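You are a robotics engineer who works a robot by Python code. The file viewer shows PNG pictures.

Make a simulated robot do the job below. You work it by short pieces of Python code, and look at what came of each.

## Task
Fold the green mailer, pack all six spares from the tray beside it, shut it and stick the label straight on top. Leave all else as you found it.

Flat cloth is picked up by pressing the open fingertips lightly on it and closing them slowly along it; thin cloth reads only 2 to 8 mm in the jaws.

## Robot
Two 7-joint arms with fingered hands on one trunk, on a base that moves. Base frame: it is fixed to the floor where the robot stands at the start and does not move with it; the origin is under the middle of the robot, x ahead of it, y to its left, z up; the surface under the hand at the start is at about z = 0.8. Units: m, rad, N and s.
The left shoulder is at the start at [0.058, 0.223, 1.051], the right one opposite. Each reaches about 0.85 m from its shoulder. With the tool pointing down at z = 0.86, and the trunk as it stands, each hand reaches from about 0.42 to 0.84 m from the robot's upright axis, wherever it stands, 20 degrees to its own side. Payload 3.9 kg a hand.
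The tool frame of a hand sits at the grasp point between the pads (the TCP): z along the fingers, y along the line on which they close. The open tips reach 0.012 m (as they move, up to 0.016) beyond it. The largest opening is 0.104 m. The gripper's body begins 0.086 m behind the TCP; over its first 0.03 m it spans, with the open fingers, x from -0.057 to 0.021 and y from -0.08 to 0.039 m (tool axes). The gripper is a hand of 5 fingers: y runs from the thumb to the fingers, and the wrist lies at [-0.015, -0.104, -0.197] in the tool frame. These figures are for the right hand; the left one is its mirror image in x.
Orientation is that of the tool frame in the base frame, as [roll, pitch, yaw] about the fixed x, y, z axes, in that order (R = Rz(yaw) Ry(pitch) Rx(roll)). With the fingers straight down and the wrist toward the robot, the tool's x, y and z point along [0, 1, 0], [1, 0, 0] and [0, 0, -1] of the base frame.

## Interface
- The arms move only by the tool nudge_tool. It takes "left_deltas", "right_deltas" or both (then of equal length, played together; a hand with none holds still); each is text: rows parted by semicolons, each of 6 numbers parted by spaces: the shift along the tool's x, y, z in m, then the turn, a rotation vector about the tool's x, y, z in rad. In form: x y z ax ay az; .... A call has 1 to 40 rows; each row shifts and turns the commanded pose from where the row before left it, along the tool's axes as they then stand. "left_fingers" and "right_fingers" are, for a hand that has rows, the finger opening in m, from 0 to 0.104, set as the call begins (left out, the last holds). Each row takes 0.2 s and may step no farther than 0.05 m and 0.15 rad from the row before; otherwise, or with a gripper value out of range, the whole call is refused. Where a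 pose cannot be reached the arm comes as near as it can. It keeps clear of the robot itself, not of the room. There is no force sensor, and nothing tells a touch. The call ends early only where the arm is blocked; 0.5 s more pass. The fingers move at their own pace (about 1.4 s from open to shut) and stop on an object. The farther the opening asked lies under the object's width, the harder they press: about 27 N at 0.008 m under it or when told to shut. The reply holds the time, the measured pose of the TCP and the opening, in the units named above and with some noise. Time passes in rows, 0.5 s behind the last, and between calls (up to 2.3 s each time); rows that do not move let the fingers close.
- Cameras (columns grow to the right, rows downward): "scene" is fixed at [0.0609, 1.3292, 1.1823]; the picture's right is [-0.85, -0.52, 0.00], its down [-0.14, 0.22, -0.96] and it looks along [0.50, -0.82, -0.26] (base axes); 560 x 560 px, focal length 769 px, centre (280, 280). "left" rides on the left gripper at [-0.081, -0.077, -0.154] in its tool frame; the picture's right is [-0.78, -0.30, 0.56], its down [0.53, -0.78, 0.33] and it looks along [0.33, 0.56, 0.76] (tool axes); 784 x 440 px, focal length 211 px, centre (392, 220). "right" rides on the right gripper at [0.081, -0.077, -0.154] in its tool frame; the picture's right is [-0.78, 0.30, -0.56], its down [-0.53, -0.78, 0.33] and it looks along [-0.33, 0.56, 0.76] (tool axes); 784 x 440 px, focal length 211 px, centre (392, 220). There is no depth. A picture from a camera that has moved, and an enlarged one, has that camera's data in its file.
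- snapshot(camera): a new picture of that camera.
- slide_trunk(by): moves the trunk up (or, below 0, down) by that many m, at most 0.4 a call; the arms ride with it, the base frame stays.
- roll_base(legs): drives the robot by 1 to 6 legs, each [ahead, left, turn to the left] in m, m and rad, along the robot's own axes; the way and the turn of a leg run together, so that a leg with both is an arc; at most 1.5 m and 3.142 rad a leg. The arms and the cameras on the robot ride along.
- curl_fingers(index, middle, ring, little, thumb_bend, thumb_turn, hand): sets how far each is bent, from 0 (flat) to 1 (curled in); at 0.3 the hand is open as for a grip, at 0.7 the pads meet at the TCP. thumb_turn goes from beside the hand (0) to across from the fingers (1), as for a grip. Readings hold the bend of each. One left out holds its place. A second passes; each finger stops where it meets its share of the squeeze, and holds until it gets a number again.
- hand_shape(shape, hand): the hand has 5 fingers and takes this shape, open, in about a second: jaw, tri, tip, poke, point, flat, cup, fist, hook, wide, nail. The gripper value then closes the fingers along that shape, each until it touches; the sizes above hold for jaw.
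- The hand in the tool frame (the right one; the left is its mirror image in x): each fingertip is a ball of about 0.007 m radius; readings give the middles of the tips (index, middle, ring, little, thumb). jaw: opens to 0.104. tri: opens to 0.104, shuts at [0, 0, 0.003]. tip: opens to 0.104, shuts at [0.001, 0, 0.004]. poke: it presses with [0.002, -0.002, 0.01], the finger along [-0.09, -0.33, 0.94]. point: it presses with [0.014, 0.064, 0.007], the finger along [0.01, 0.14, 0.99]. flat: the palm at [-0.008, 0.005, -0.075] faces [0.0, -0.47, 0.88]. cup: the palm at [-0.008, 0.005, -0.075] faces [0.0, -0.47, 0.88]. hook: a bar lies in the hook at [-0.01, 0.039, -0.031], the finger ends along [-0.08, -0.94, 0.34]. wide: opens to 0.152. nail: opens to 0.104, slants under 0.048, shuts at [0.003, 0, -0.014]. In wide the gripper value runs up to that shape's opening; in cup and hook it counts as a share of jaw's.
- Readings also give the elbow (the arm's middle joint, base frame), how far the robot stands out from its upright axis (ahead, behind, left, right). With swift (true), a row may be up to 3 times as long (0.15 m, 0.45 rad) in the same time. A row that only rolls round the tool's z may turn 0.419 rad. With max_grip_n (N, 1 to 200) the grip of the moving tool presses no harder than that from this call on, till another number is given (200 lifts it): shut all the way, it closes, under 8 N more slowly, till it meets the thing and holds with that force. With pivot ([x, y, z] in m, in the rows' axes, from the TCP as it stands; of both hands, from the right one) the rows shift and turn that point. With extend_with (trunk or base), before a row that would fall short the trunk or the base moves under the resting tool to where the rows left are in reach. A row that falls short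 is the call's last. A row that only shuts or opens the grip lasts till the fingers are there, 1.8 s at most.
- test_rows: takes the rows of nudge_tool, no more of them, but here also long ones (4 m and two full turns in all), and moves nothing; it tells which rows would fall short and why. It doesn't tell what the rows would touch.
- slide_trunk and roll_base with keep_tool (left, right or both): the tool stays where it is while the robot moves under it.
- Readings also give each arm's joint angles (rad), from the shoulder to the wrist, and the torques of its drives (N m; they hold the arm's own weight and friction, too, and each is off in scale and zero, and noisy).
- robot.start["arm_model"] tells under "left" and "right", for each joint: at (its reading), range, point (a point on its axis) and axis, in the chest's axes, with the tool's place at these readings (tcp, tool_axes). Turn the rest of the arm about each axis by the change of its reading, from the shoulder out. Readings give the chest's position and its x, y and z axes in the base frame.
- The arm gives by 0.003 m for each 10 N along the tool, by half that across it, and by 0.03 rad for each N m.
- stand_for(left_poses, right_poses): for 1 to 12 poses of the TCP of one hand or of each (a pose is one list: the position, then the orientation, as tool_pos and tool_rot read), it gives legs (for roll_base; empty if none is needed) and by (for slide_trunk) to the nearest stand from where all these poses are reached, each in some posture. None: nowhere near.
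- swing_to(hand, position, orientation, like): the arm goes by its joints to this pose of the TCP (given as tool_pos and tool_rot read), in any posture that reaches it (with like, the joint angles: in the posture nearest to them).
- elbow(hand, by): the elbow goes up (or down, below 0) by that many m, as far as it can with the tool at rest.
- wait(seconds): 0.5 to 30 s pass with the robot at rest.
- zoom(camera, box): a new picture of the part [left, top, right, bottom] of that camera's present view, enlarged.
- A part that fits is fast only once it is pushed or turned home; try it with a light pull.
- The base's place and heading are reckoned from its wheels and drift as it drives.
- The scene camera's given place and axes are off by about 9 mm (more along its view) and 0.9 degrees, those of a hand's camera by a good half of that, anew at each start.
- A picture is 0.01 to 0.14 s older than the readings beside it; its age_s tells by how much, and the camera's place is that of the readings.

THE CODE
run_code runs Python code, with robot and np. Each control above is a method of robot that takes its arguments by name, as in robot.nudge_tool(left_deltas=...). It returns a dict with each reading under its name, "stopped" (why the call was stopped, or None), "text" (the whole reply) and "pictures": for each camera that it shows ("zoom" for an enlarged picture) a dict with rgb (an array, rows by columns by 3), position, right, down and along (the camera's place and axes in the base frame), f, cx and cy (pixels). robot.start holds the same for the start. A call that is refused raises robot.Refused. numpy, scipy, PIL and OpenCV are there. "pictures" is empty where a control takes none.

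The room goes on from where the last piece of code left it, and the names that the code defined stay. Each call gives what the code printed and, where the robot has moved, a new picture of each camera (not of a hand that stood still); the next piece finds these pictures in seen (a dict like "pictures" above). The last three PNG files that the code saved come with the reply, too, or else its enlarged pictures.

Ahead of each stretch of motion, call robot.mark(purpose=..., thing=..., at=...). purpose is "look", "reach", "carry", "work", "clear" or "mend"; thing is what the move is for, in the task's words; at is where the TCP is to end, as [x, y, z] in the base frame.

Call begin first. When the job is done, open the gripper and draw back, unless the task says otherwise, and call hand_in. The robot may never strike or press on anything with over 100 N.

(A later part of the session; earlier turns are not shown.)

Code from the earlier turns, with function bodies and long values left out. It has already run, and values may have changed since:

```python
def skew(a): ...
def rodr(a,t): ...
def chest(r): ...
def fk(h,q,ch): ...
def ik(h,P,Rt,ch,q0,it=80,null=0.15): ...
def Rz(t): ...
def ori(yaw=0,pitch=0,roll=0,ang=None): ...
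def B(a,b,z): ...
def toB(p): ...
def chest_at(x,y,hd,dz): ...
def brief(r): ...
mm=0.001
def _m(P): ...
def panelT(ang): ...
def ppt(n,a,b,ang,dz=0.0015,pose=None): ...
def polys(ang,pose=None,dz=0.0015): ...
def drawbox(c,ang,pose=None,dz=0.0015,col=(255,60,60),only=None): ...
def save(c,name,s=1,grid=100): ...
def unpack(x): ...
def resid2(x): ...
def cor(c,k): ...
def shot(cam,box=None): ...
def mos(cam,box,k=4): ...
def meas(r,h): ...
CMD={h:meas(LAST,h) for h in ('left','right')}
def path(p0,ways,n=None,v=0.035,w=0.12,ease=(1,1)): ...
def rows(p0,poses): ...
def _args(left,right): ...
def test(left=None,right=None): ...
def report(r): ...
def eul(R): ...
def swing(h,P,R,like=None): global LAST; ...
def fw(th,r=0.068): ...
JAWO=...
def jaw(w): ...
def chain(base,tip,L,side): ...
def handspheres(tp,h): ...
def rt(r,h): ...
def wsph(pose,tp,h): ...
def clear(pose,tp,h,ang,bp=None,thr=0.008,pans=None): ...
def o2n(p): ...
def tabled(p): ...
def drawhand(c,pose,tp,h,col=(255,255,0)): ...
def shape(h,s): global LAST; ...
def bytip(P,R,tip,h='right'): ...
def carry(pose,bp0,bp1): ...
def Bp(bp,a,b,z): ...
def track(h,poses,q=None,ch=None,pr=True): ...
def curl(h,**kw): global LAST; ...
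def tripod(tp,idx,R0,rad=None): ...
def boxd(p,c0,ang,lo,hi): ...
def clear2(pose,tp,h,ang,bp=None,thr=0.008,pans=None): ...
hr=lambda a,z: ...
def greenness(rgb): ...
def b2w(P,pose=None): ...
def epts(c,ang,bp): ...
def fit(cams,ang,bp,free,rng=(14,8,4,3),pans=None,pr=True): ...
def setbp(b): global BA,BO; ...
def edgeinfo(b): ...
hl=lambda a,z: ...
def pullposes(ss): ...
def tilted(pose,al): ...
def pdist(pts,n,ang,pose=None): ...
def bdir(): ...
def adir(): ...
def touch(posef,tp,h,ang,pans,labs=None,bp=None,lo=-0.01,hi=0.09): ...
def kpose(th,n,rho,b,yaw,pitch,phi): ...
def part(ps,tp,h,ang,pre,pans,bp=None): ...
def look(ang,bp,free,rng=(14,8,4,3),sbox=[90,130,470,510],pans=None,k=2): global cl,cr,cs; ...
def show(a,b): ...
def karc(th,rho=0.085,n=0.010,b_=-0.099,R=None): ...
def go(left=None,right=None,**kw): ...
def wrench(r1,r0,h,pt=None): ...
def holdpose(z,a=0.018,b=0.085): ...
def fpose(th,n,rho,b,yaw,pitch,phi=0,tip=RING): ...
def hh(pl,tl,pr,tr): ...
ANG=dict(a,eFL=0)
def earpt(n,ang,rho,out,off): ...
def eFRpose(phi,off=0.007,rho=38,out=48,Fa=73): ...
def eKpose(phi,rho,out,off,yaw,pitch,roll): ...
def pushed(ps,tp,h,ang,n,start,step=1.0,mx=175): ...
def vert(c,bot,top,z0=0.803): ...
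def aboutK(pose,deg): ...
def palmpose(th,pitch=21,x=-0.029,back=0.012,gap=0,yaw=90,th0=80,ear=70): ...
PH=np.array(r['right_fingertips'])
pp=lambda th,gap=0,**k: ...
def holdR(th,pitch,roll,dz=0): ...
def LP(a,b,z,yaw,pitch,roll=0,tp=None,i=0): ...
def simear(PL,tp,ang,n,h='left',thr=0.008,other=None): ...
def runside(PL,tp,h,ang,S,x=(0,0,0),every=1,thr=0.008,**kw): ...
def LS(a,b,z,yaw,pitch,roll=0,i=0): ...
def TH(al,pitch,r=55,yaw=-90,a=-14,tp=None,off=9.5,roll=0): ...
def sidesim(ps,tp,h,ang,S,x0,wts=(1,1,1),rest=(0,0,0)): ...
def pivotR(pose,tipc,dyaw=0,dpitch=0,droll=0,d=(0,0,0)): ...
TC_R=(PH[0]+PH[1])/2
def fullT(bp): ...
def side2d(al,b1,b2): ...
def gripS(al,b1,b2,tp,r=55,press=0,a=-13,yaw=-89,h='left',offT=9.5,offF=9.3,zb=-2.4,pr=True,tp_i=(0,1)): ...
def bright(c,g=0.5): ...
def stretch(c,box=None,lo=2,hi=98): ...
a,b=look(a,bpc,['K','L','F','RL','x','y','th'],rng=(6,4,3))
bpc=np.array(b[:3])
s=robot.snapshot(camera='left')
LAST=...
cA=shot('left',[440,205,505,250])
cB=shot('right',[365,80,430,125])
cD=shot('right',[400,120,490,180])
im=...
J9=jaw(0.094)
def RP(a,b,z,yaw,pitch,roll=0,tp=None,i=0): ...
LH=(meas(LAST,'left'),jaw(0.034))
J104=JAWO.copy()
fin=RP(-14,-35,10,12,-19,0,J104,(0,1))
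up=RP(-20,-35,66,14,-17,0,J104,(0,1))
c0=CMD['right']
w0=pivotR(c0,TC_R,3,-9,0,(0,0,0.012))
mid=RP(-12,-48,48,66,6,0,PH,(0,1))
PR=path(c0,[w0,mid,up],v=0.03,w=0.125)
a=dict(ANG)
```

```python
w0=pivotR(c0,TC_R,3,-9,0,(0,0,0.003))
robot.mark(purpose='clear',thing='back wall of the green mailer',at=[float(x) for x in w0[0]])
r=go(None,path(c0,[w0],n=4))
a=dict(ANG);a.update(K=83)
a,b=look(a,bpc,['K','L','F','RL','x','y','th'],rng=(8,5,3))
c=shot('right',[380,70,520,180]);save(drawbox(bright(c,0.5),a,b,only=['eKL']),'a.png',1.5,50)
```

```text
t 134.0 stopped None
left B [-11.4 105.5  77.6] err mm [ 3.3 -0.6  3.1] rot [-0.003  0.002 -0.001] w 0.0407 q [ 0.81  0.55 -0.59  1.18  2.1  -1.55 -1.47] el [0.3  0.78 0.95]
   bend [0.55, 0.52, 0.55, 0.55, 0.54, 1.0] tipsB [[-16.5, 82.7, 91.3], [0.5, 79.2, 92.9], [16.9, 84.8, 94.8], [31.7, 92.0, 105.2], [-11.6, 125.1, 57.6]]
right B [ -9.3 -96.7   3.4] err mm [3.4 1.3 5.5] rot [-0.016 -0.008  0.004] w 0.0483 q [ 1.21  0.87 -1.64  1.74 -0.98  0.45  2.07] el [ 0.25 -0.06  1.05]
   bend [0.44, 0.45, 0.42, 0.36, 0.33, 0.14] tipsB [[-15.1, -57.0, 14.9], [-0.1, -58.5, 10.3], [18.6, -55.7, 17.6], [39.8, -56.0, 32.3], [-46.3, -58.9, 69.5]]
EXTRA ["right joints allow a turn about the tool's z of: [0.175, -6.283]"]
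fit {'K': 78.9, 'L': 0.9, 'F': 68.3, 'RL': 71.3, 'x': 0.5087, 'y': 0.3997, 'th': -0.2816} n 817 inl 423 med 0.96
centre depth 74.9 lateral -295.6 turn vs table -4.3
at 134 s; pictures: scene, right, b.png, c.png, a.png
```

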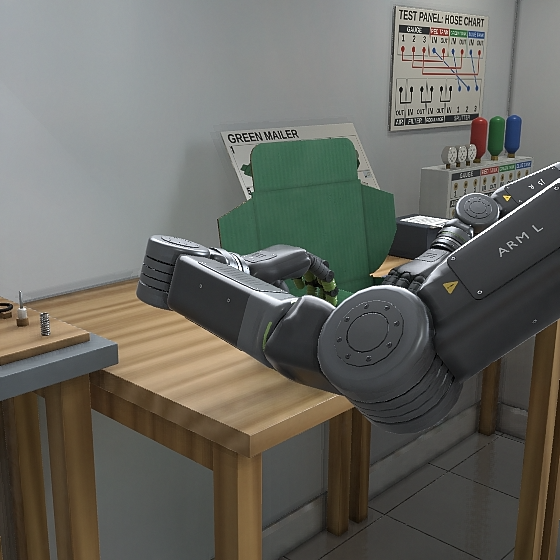

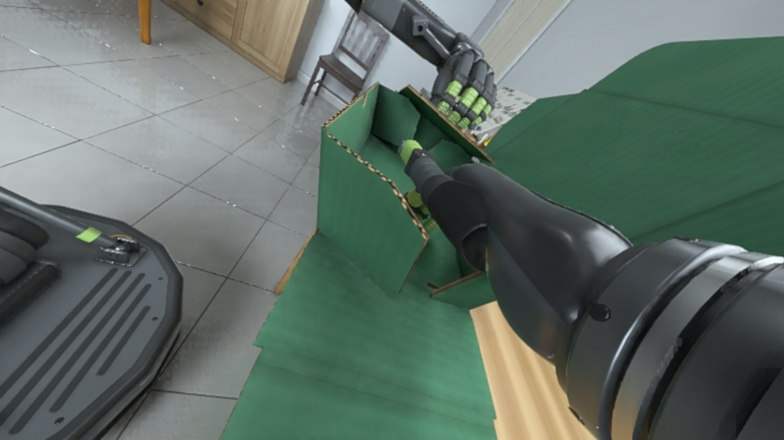

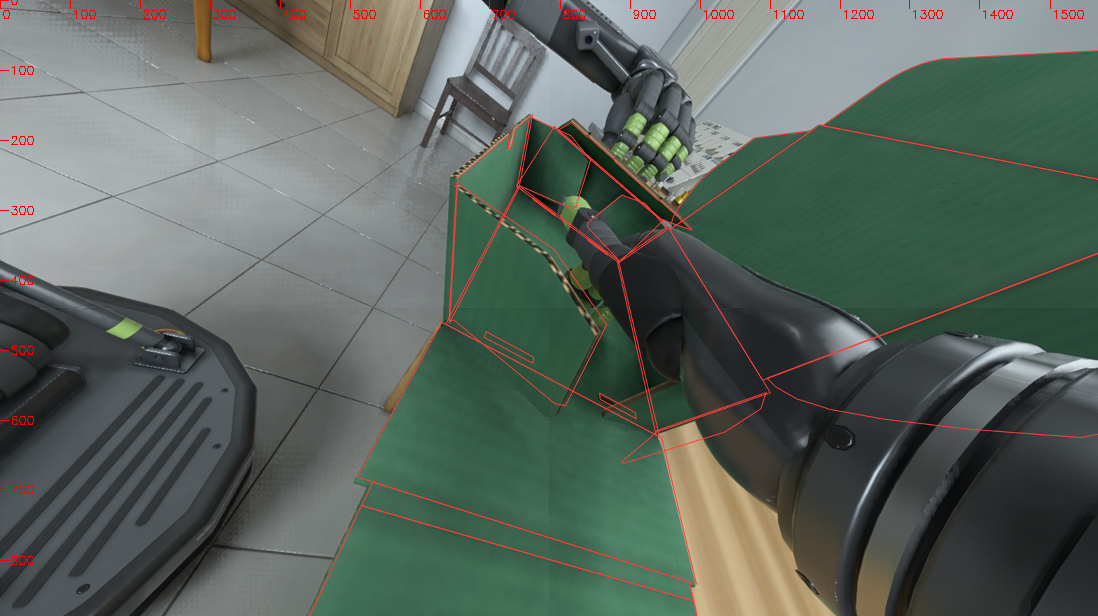

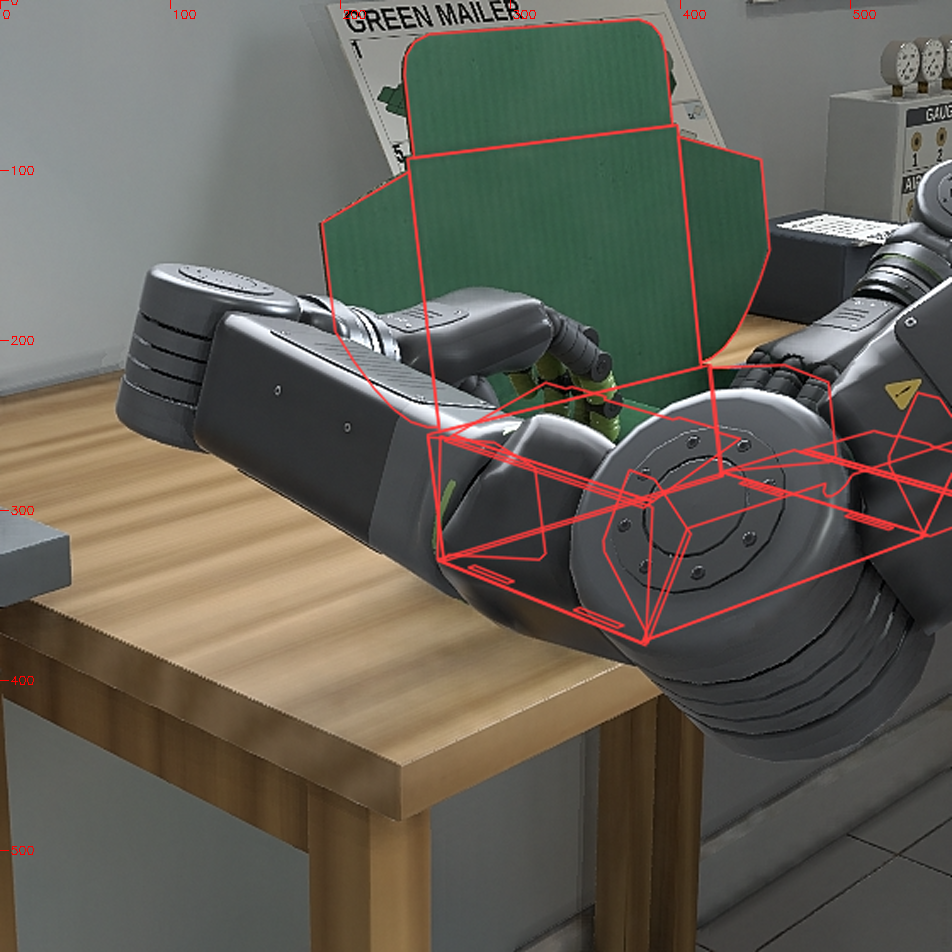

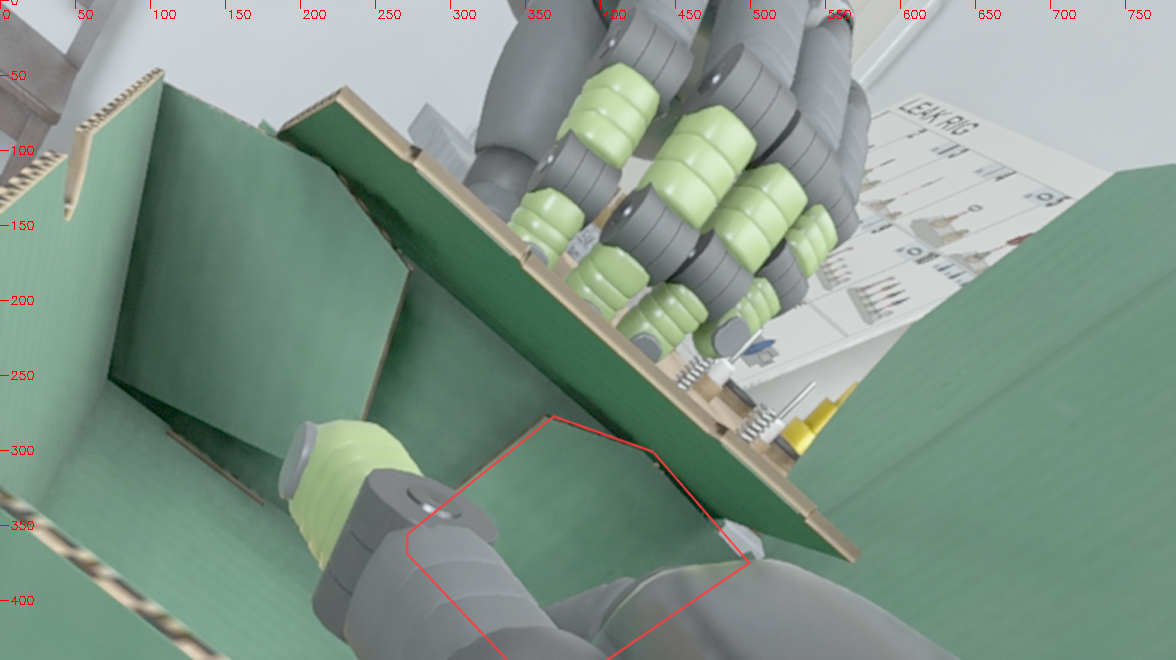

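```python
cur=CMD['left'];tg=(cur[0]+0.004*bdir(),cur[1])
robot.mark(purpose='mend',thing='back wall of the green mailer',at=[float(x) for x in c0[0]])
r=go(path(cur,[tg],n=3),path(CMD['right'],[c0],n=4))
a=dict(ANG);a.update(K=87,SL=89,eKL=90,eKR=62)
a,b=look(a,bpc,['K','L','F','RL','x','y','th'],rng=(8,5,3))
c=shot('right',[370,70,510,180]);im=bright(c,0.5)
for e,col in ((90,(255,0,0)),(100,(255,255,0))):
    a['eKL']=e;im=drawbox(im,a,b,col=col,only=['eKL'])
save(im,'a.png',1.5,50);a['eKL']=90
save(bright(c,0.5),'c.png',1.5,50)
```

```text
t 135.3 stopped None
left B [-13.1 109.7  79. ] err mm [ 1.5 -0.4  4.5] rot [-0.003  0.003  0.001] w 0.0407 q [ 0.82  0.55 -0.59  1.17  2.1  -1.56 -1.48] el [0.3  0.78 0.95]
   bend [0.54, 0.54, 0.55, 0.55, 0.54, 1.0] tipsB [[-19.0, 85.7, 93.8], [-1.7, 85.4, 93.2], [15.1, 89.1, 96.2], [29.9, 96.3, 106.7], [-13.4, 129.3, 59.0]]
right B [-12.7 -96.   -5.5] err mm [ 2.3 -0.2  5.7] rot [-0.005 -0.022 -0.003] w 0.0496 q [ 0.97  0.9  -1.44  1.74 -0.83  0.4   1.82] el [ 0.22 -0.07  1.02]
   bend [0.44, 0.43, 0.42, 0.36, 0.33, 0.14] tipsB [[-16.3, -58.2, 11.7], [-2.5, -58.3, 9.6], [17.2, -59.2, 14.9], [38.0, -62.9, 29.7], [-49.0, -65.8, 64.8]]
EXTRA ["left joints allow a turn about the tool's z of: [1.571, -4.189]", "right joints allow a turn about the tool's z of: [3.142, -4.712]"]
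fit {'K': 87.1, 'L': 0.9, 'F': 68.8, 'RL': 72.4, 'x': 0.5092, 'y': 0.4007, 'th': -0.2821} n 763 inl 416 med 0.81
centre depth 75.2 lateral -294.5 turn vs table -4.3
at 135 s; pictures: scene, right, b.png, a.png, c.png
```

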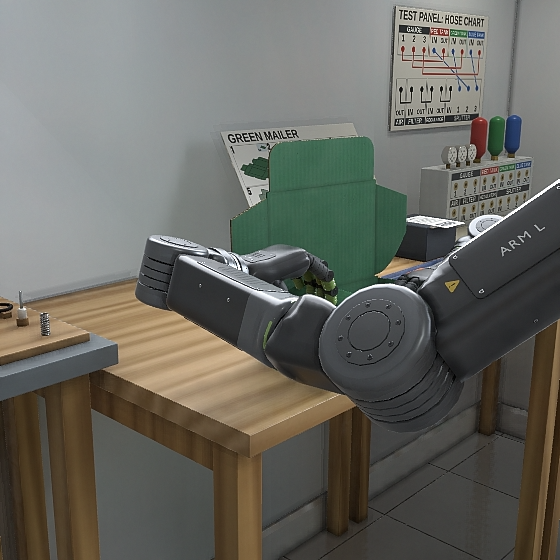

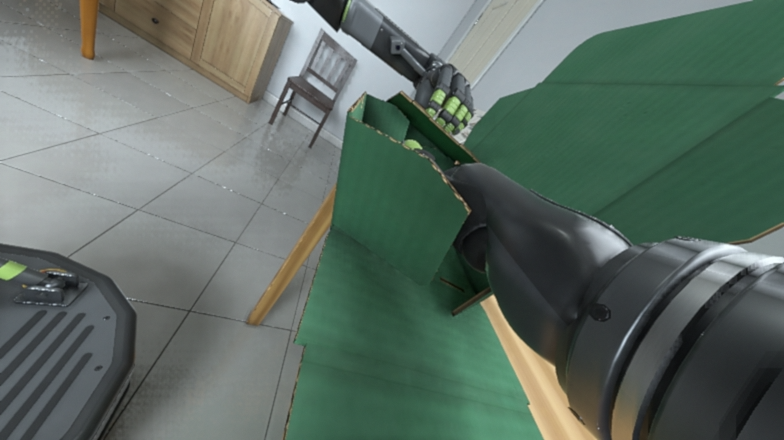

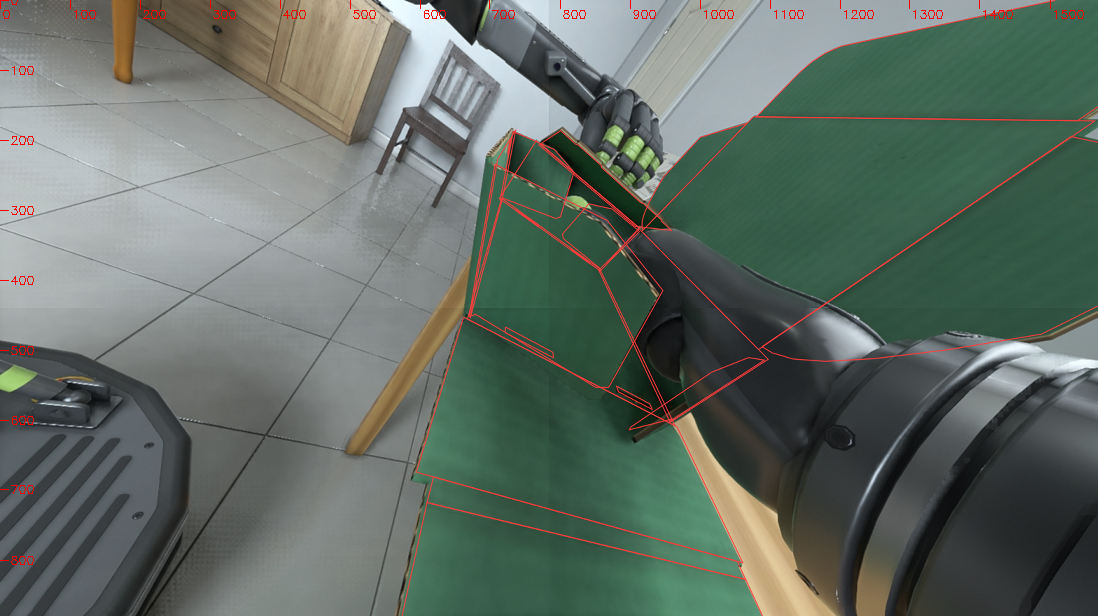

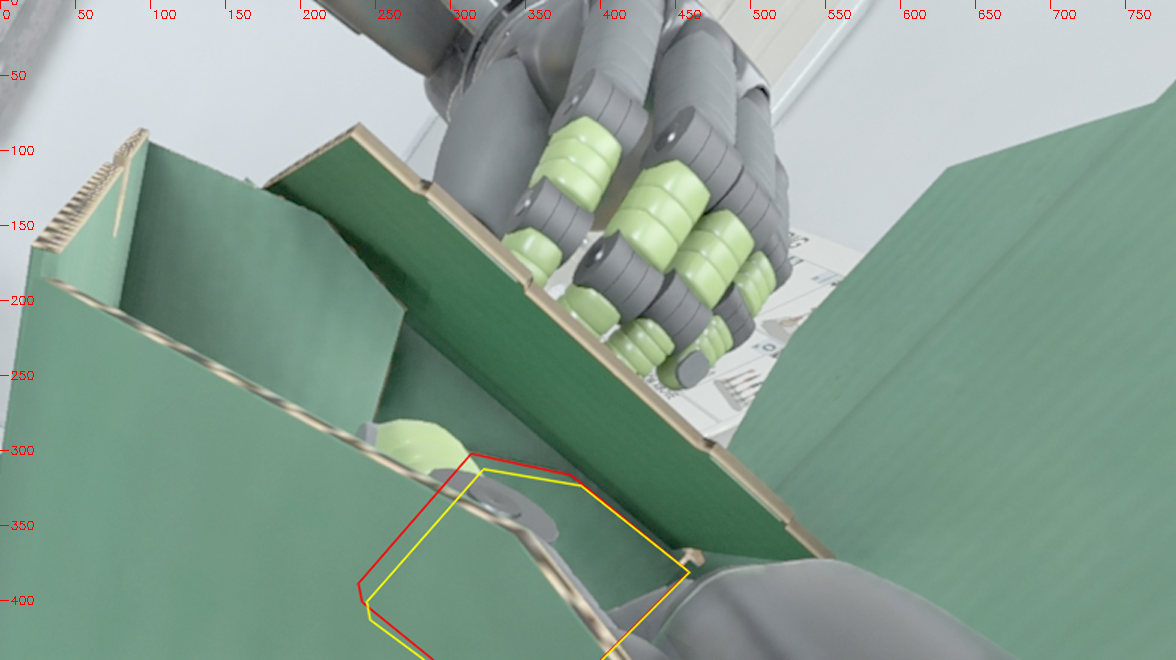

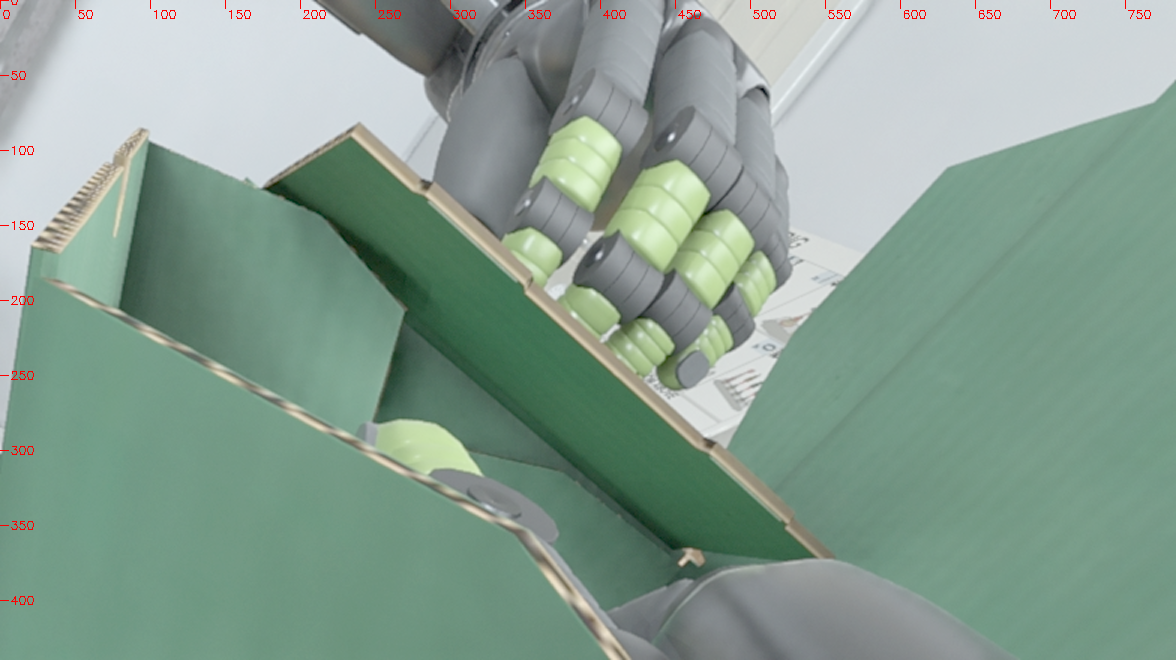

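```python
bpc=np.array(b[:3]);setbp(bpc);ANG.update(a)
fin=RP(-14,-35,10,12,-19,0,J104,(0,1));up=RP(-20,-35,66,14,-17,0,J104,(0,1))
w00=pivotR(c0,TC_R,2,-5,0,(0,0,0.001));w0=pivotR(c0,TC_R,3,-9,0,(0,0,0.012))
mid=RP(-12,-48,48,66,6,0,PH,(0,1))
PR=path(c0,[w00],n=3,ease=(0,0))+path(w00,[w0,mid,up],v=0.03,w=0.125)
robot.mark(purpose='reach',thing='front wall of the green mailer',at=[float(x) for x in fin[0]])
t=test(None,PR)
if 'every row' in t['text']:
    r=go(None,PR)
    a=dict(ANG);a.update(K=84,eKR=70)
    a,b=look(a,bpc,['K','L','F','RL','x','y','th'],rng=(8,5,3))
```

```text
every row is in reach
right fingertips at the last pose, as now bent (base frame): [[0.464, 0.382, 0.871], [0.463, 0.368, 0.87], [0.466, 0.349, 0.874], [0.476, 0.329, 0.886], [0.495, 0.416, 0.915]]
t 140.8 stopped None
left B [-11.7 112.7  76.8] err mm [3.  0.3 2.3] rot [-0.003  0.003  0.001] w 0.0403 q [ 0.82  0.55 -0.59  1.17  2.11 -1.56 -1.48] el [0.3  0.78 0.95]
   bend [0.54, 0.54, 0.55, 0.55, 0.54, 1.0] tipsB [[-17.7, 88.7, 91.6], [-1.2, 89.1, 90.6], [16.4, 91.9, 94.0], [31.2, 99.1, 104.5], [-11.9, 132.3, 56.8]]
right B [-73.4 -44.1  85.1] err mm [ 0.2  1.5 -1.3] rot [-0.003 -0.002 -0.002] w 0.0496 q [ 1.87  0.32 -1.96  2.02  1.28 -1.23  1.74] el [0.36 0.08 1.21]
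   bend [0.44, 0.44, 0.42, 0.36, 0.33, 0.14] tipsB [[-37.9, -28.5, 70.0], [-33.7, -44.5, 69.3], [-25.9, -59.9, 72.4], [-11.8, -77.4, 85.0], [-16.5, 12.1, 112.9]]
EXTRA ["right joints allow a turn about the tool's z of: [2.269, -4.014]"]
fit {'K': 82.4, 'L': 2.8, 'F': 66.7, 'RL': 71.5, 'x': 0.5109, 'y': 0.3993, 'th': -0.2764} n 665 inl 360 med 0.88
centre depth 77.2 lateral -295.5 turn vs table -4.0
at 141 s; pictures: scene, right, a.png, b.png, c.png
```

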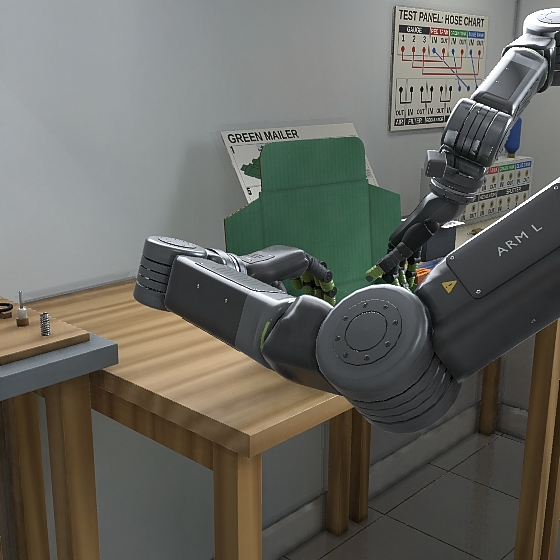

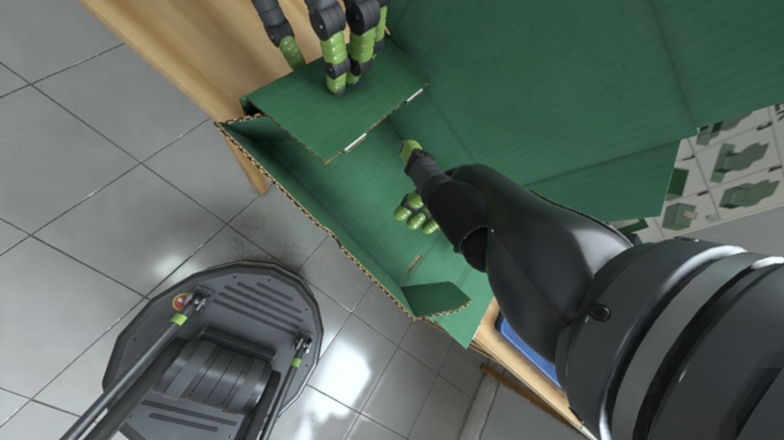

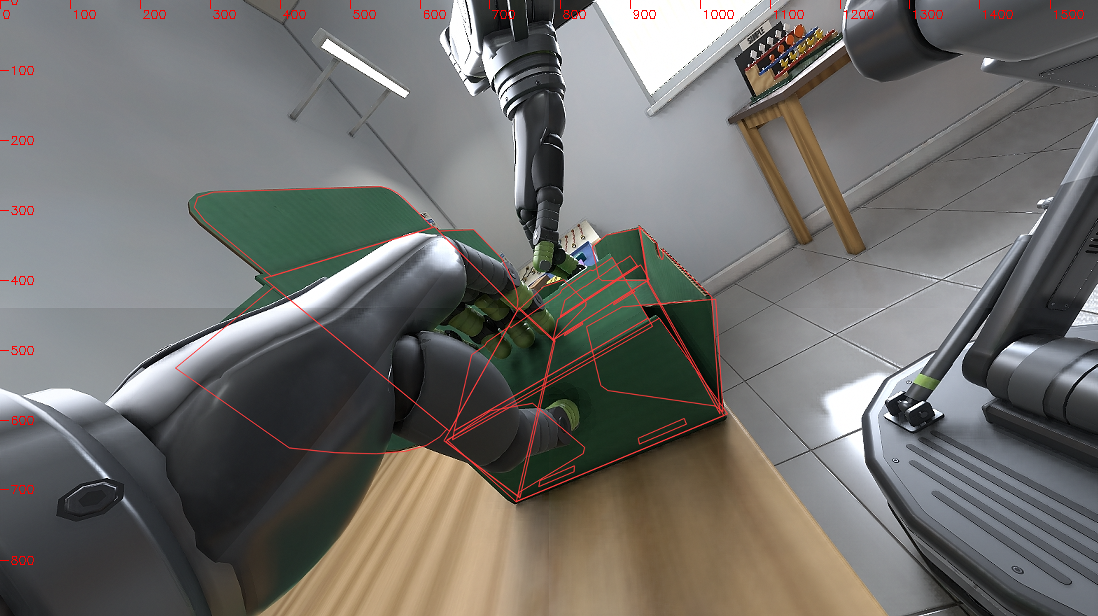

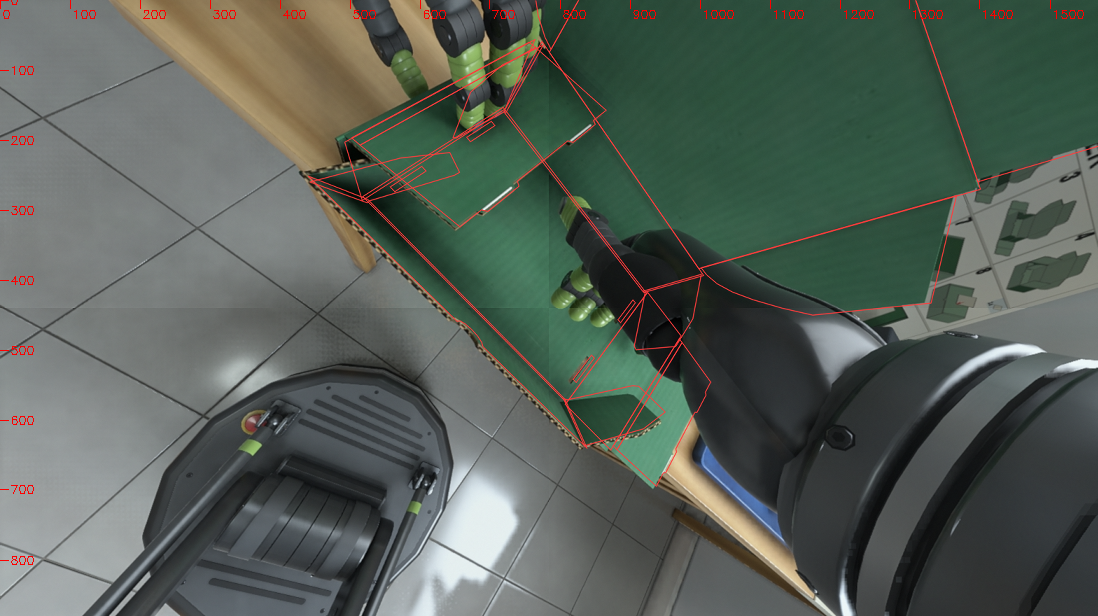

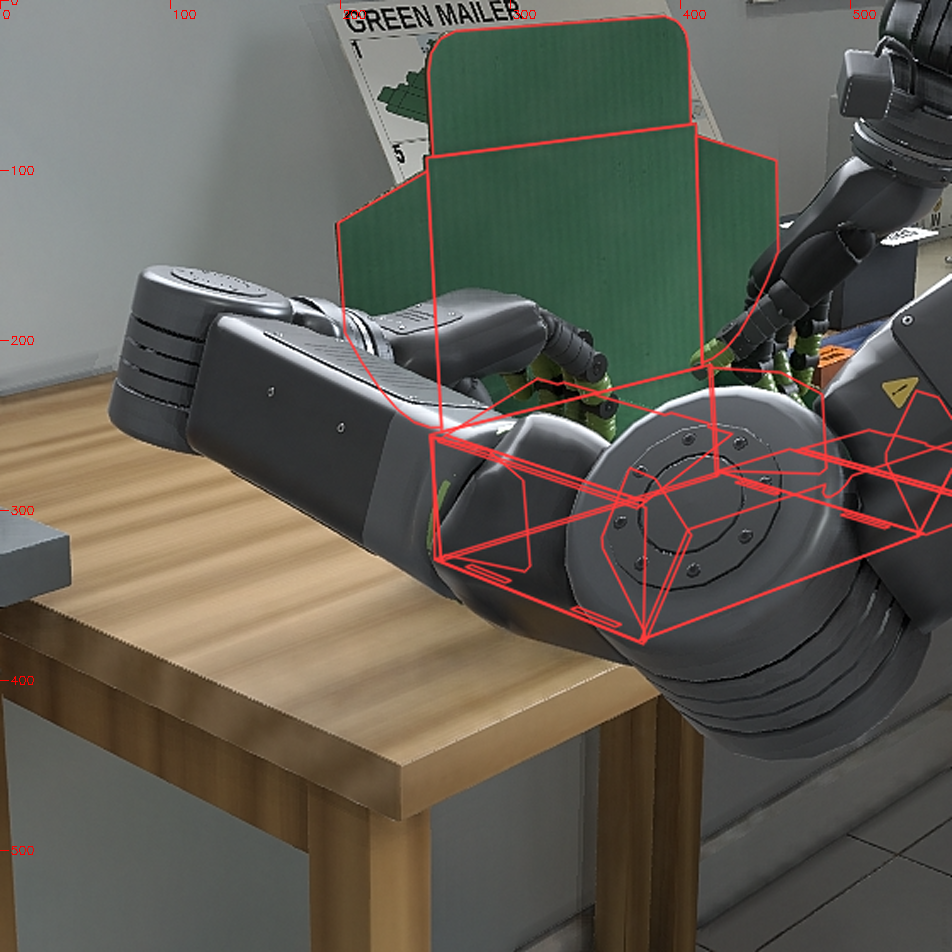

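```python
bpc=np.array(b[:3]);setbp(bpc);ANG.update(a);ANG.update(K=84,L=1)
fin=RP(-15,-35,5.5,12,-19,0,J104,(0,1));u2=RP(-19,-35,58,13,-18,0,J104,(0,1))
PR=path(CMD['right'],[u2],n=5,ease=(0,0))+path(u2,[fin],n=5,ease=(0,1))
robot.mark(purpose='reach',thing='front wall of the green mailer',at=[float(x) for x in fin[0]])
t=test(None,PR)
if 'every row' in t['text']:
    r=go(None,PR,right_fingers=0.104)
    a=dict(ANG)
    a,b=look(a,bpc,['K','F','RL','x','y','th'],rng=(8,5,3))
```

```text
every row is in reach
right fingertips at the last pose, as now bent (base frame): [[0.471, 0.38, 0.811], [0.47, 0.363, 0.811], [0.473, 0.346, 0.814], [0.482, 0.326, 0.826], [0.505, 0.412, 0.854]]
t 143.9 stopped None
left B [-13.2 114.   77.1] err mm [2.9 0.6 2.6] rot [-0.003  0.005 -0.002] w 0.0403 q [ 0.82  0.55 -0.59  1.18  2.11 -1.56 -1.47] el [0.3  0.78 0.95]
   bend [0.54, 0.55, 0.55, 0.55, 0.54, 1.0] tipsB [[-19.2, 90.0, 91.9], [-2.7, 90.4, 90.9], [14.8, 93.2, 94.3], [29.7, 100.3, 104.8], [-13.3, 133.6, 57.1]]
right B [-68.4 -44.7  28.1] err mm [-0.1 -1.1  0.3] rot [-0.002  0.003 -0.007] w 0.0001 q [ 1.76  0.3  -2.03  1.93  1.19 -1.16  1.75] el [0.37 0.09 1.18]
   bend [0.0, 0.0, 0.0, 0.0, 0.7, 0.0] tipsB [[25.8, -12.2, 21.1], [37.7, -32.5, 13.2], [35.8, -55.8, 18.6], [25.6, -80.4, 37.6], [-8.8, 9.8, 53.7]]
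EXTRA ["right joints allow a turn about the tool's z of: [2.269, -3.84]"]
fit {'K': 83.3, 'F': 68.2, 'RL': 72.8, 'x': 0.5095, 'y': 0.3992, 'th': -0.2787} n 690 inl 436 med 0.74
centre depth 75.8 lateral -295.9 turn vs table -4.1
at 144 s; pictures: scene, right, a.png, b.png, c.png
```

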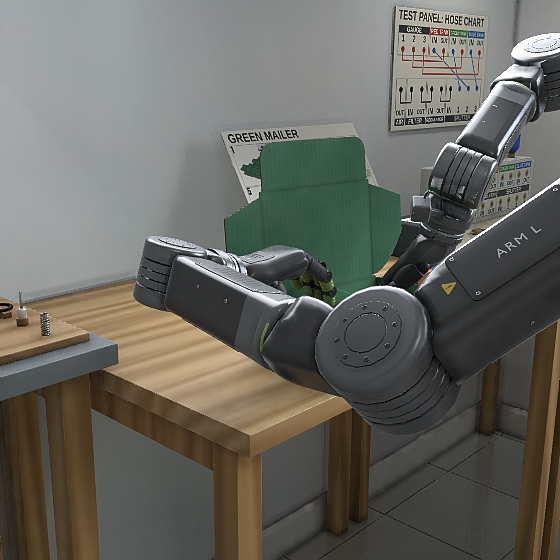

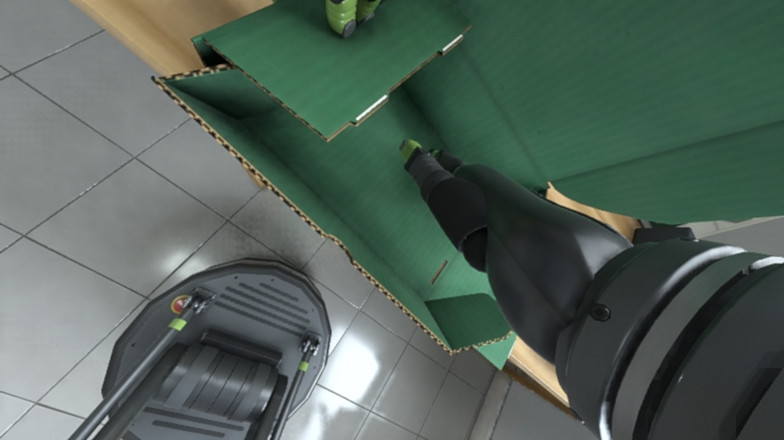

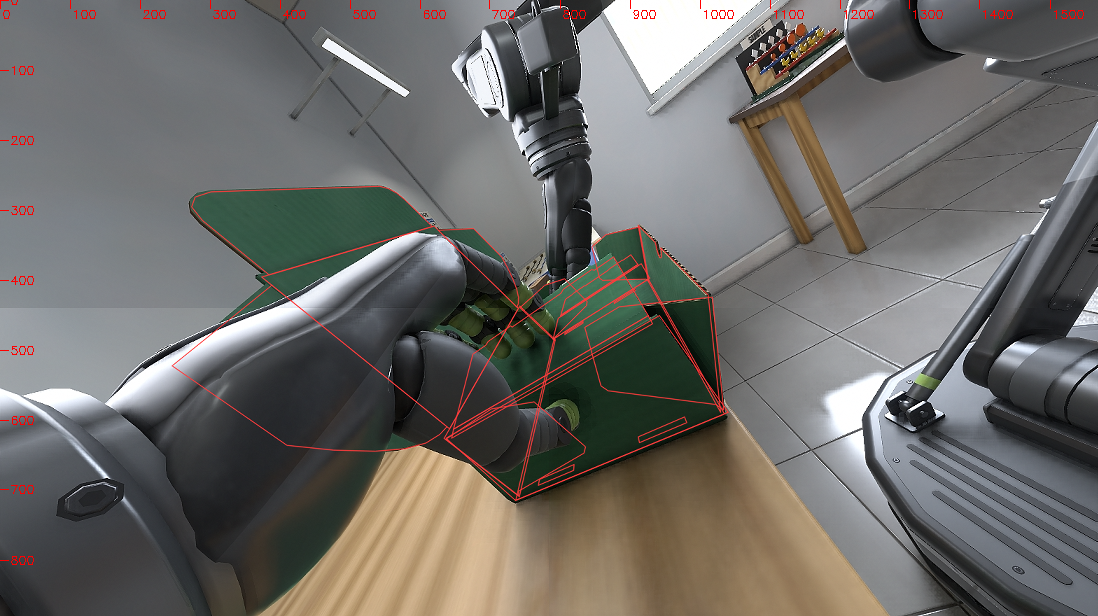

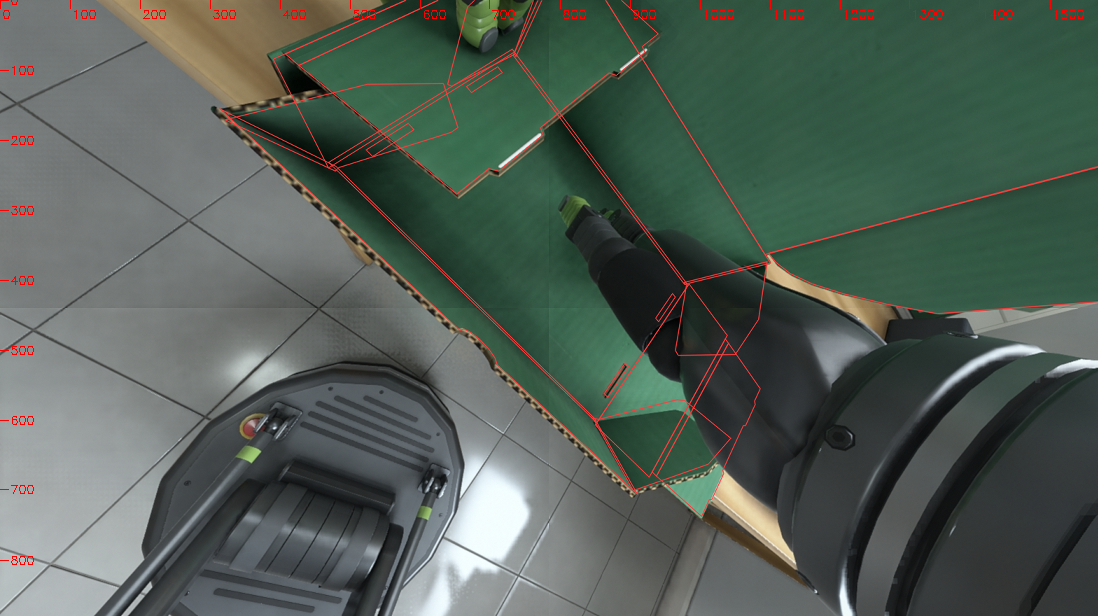

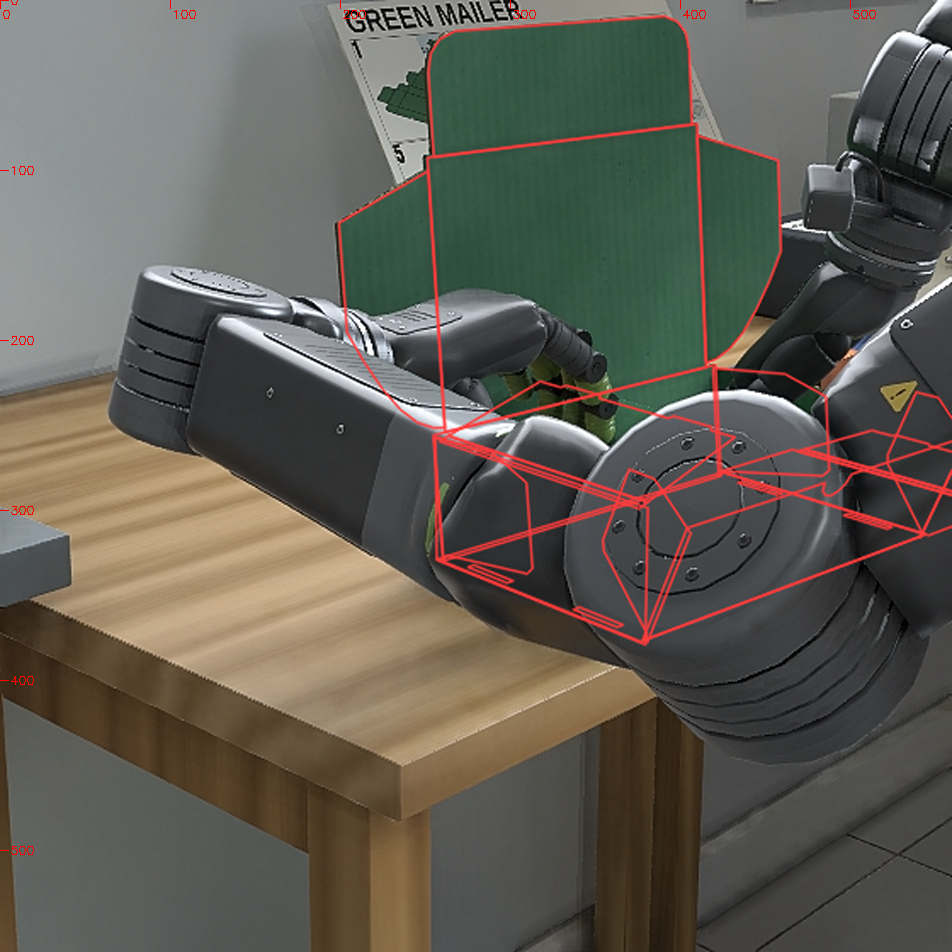

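```python
bpc=np.array(b[:3]);setbp(bpc);ANG.update(a)
fin=RP(-15,-35,5.5,12,-19,0,J104,(0,1));u2=RP(-17,-35,56,12,-19,0,J104,(0,1))
robot.mark(purpose='mend',thing='front wall of the green mailer',at=[float(x) for x in fin[0]])
r=go(None,path(CMD['right'],[u2],n=4))
r=shape('right','jaw')
c=shot('right');save(c,'a.png',1.5)
```

```text
t 145.2 stopped None
left B [-12.3 114.6  77.1] err mm [2.8 0.8 2.6] rot [-0.005  0.005 -0.002] w 0.0401 q [ 0.82  0.55 -0.59  1.17  2.11 -1.56 -1.48] el [0.3  0.78 0.95]
   bend [0.54, 0.55, 0.55, 0.55, 0.54, 1.0] tipsB [[-18.3, 90.6, 92.0], [-1.8, 91.1, 91.0], [15.8, 93.9, 94.4], [30.6, 101.0, 104.8], [-12.5, 134.2, 57.1]]
right B [-69.8 -42.7  78.9] err mm [0.5 0.9 0.6] rot [0.004 0.002 0.002] w 0.0001 q [ 1.85  0.32 -1.96  1.97  1.32 -1.22  1.72] el [0.36 0.08 1.21]
   bend [0.0, 0.0, 0.0, 0.0, 0.7, 0.0] tipsB [[24.6, -11.0, 71.2], [36.3, -31.5, 63.4], [34.3, -54.7, 69.0], [24.0, -79.2, 88.1], [-9.6, 11.4, 103.9]]
EXTRA ["right joints allow a turn about the tool's z of: [2.269, -4.014]"]
right jaw None [[0.0065, 0.0588, 0.003], [-0.0116, 0.0619, 0.0044], [-0.0283, 0.0633, 0.0003], [-0.0451, 0.0603, -0.0215], [0.0108, -0.0529, 0.0036]] [0.3, 0.28, 0.28, 0.25, 0.33, 0.91] 0.0984
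at 146 s; pictures: scene, right, a.png
```

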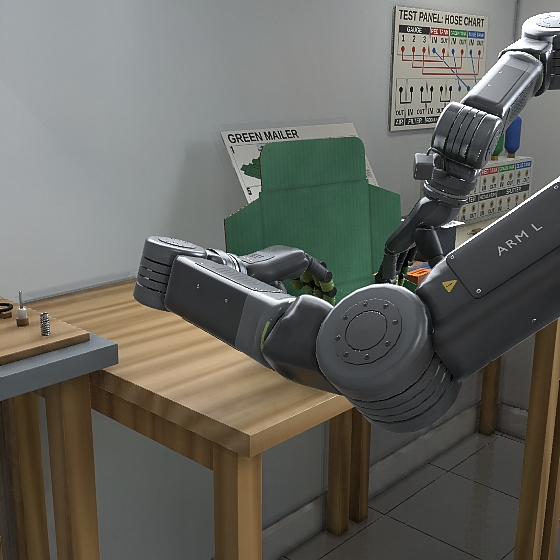

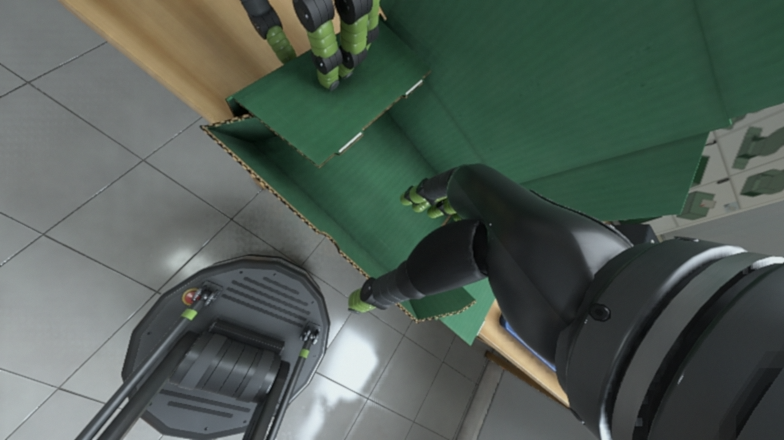

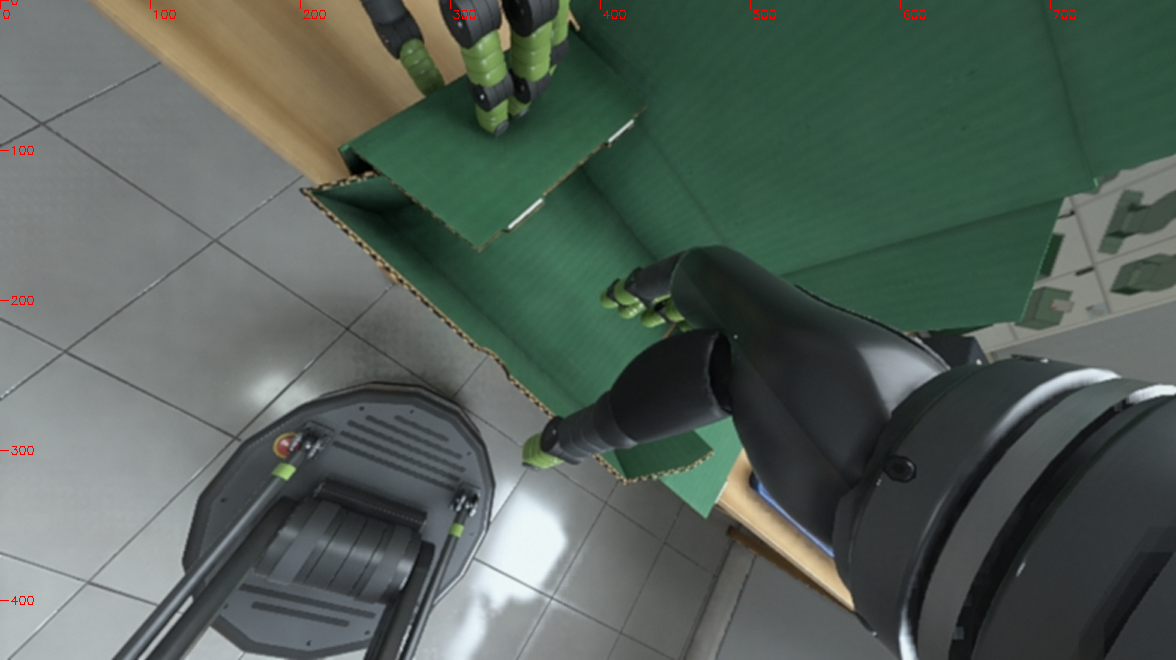

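```python
robot.mark(purpose='work',thing='front wall of the green mailer',at=[float(x) for x in fin[0]])
r=go(None,path(CMD['right'],[fin],n=5))
if r['stopped'] is None:
    r=curl('right',thumb_bend=0.58);report(r)
    a=dict(ANG);a.update(F=86,eFL=92)
    a,b=look(a,bpc,['K','F','RL','x','y','th'],rng=(8,5,3))
```

```text
t 147.7 stopped None
left B [-12.7 114.6  77.1] err mm [2.4 0.8 2.6] rot [-0.003  0.005 -0.001] w 0.0403 q [ 0.82  0.55 -0.59  1.17  2.1  -1.56 -1.48] el [0.3  0.78 0.95]
   bend [0.54, 0.55, 0.55, 0.55, 0.54, 1.0] tipsB [[-18.7, 90.6, 91.9], [-2.2, 91.0, 90.9], [15.3, 93.8, 94.3], [30.2, 100.9, 104.8], [-12.9, 134.2, 57.1]]
right B [-66.6 -44.   33.5] err mm [ 1.7 -0.5  5.7] rot [-0.008  0.001  0.005] w 0.101 q [ 1.77  0.3  -2.04  1.93  1.2  -1.17  1.77] el [0.37 0.09 1.18]
   bend [0.3, 0.31, 0.3, 0.31, 0.3, 0.97] tipsB [[-14.3, -26.5, 12.0], [-11.7, -44.1, 12.1], [-6.6, -59.3, 15.0], [0.0, -74.1, 33.6], [-123.6, -55.9, 50.9]]
EXTRA ["right joints allow a turn about the tool's z of: [2.269, -3.84]"]
right None [[0.0065, 0.0588, 0.003], [-0.0106, 0.0587, 0.0028], [-0.0271, 0.0586, -0.0001], [-0.043, 0.056, -0.0188], [0.0022, -0.0458, 0.0006]] [0.3, 0.31, 0.3, 0.31, 0.38, 0.97] 0.0893
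t 149.0 stopped None
left B [-12.4 114.5  77. ] err mm [2.7 0.7 2.5] rot [-0.003  0.005 -0.002] w 0.0399 q [ 0.82  0.55 -0.59  1.17  2.1  -1.56 -1.48] el [0.3  0.78 0.95]
   bend [0.54, 0.55, 0.55, 0.55, 0.54, 1.0] tipsB [[-18.4, 90.5, 91.8], [-1.9, 90.9, 90.8], [15.7, 93.7, 94.2], [30.5, 100.9, 104.7], [-12.6, 134.1, 57.0]]
right B [-67.1 -44.1  33.4] err mm [ 1.2 -0.5  5.6] rot [-0.012  0.     0.004] w 0.0893 q [ 1.77  0.29 -2.04  1.94  1.19 -1.17  1.77] el [0.37 0.09 1.18]
   bend [0.3, 0.31, 0.3, 0.31, 0.38, 0.97] tipsB [[-14.7, -26.5, 12.1], [-11.2, -43.3, 12.3], [-7.1, -59.2, 15.1], [-0.5, -74.1, 33.7], [-110.3, -50.8, 47.2]]
fit {'K': 83.5, 'F': 88.5, 'RL': 73.6, 'x': 0.5099, 'y': 0.4, 'th': -0.2772} n 540 inl 364 med 0.56
centre depth 76.1 lateral -295.0 turn vs table -4.0
at 149 s; pictures: scene, right, a.png, b.png, c.png
```

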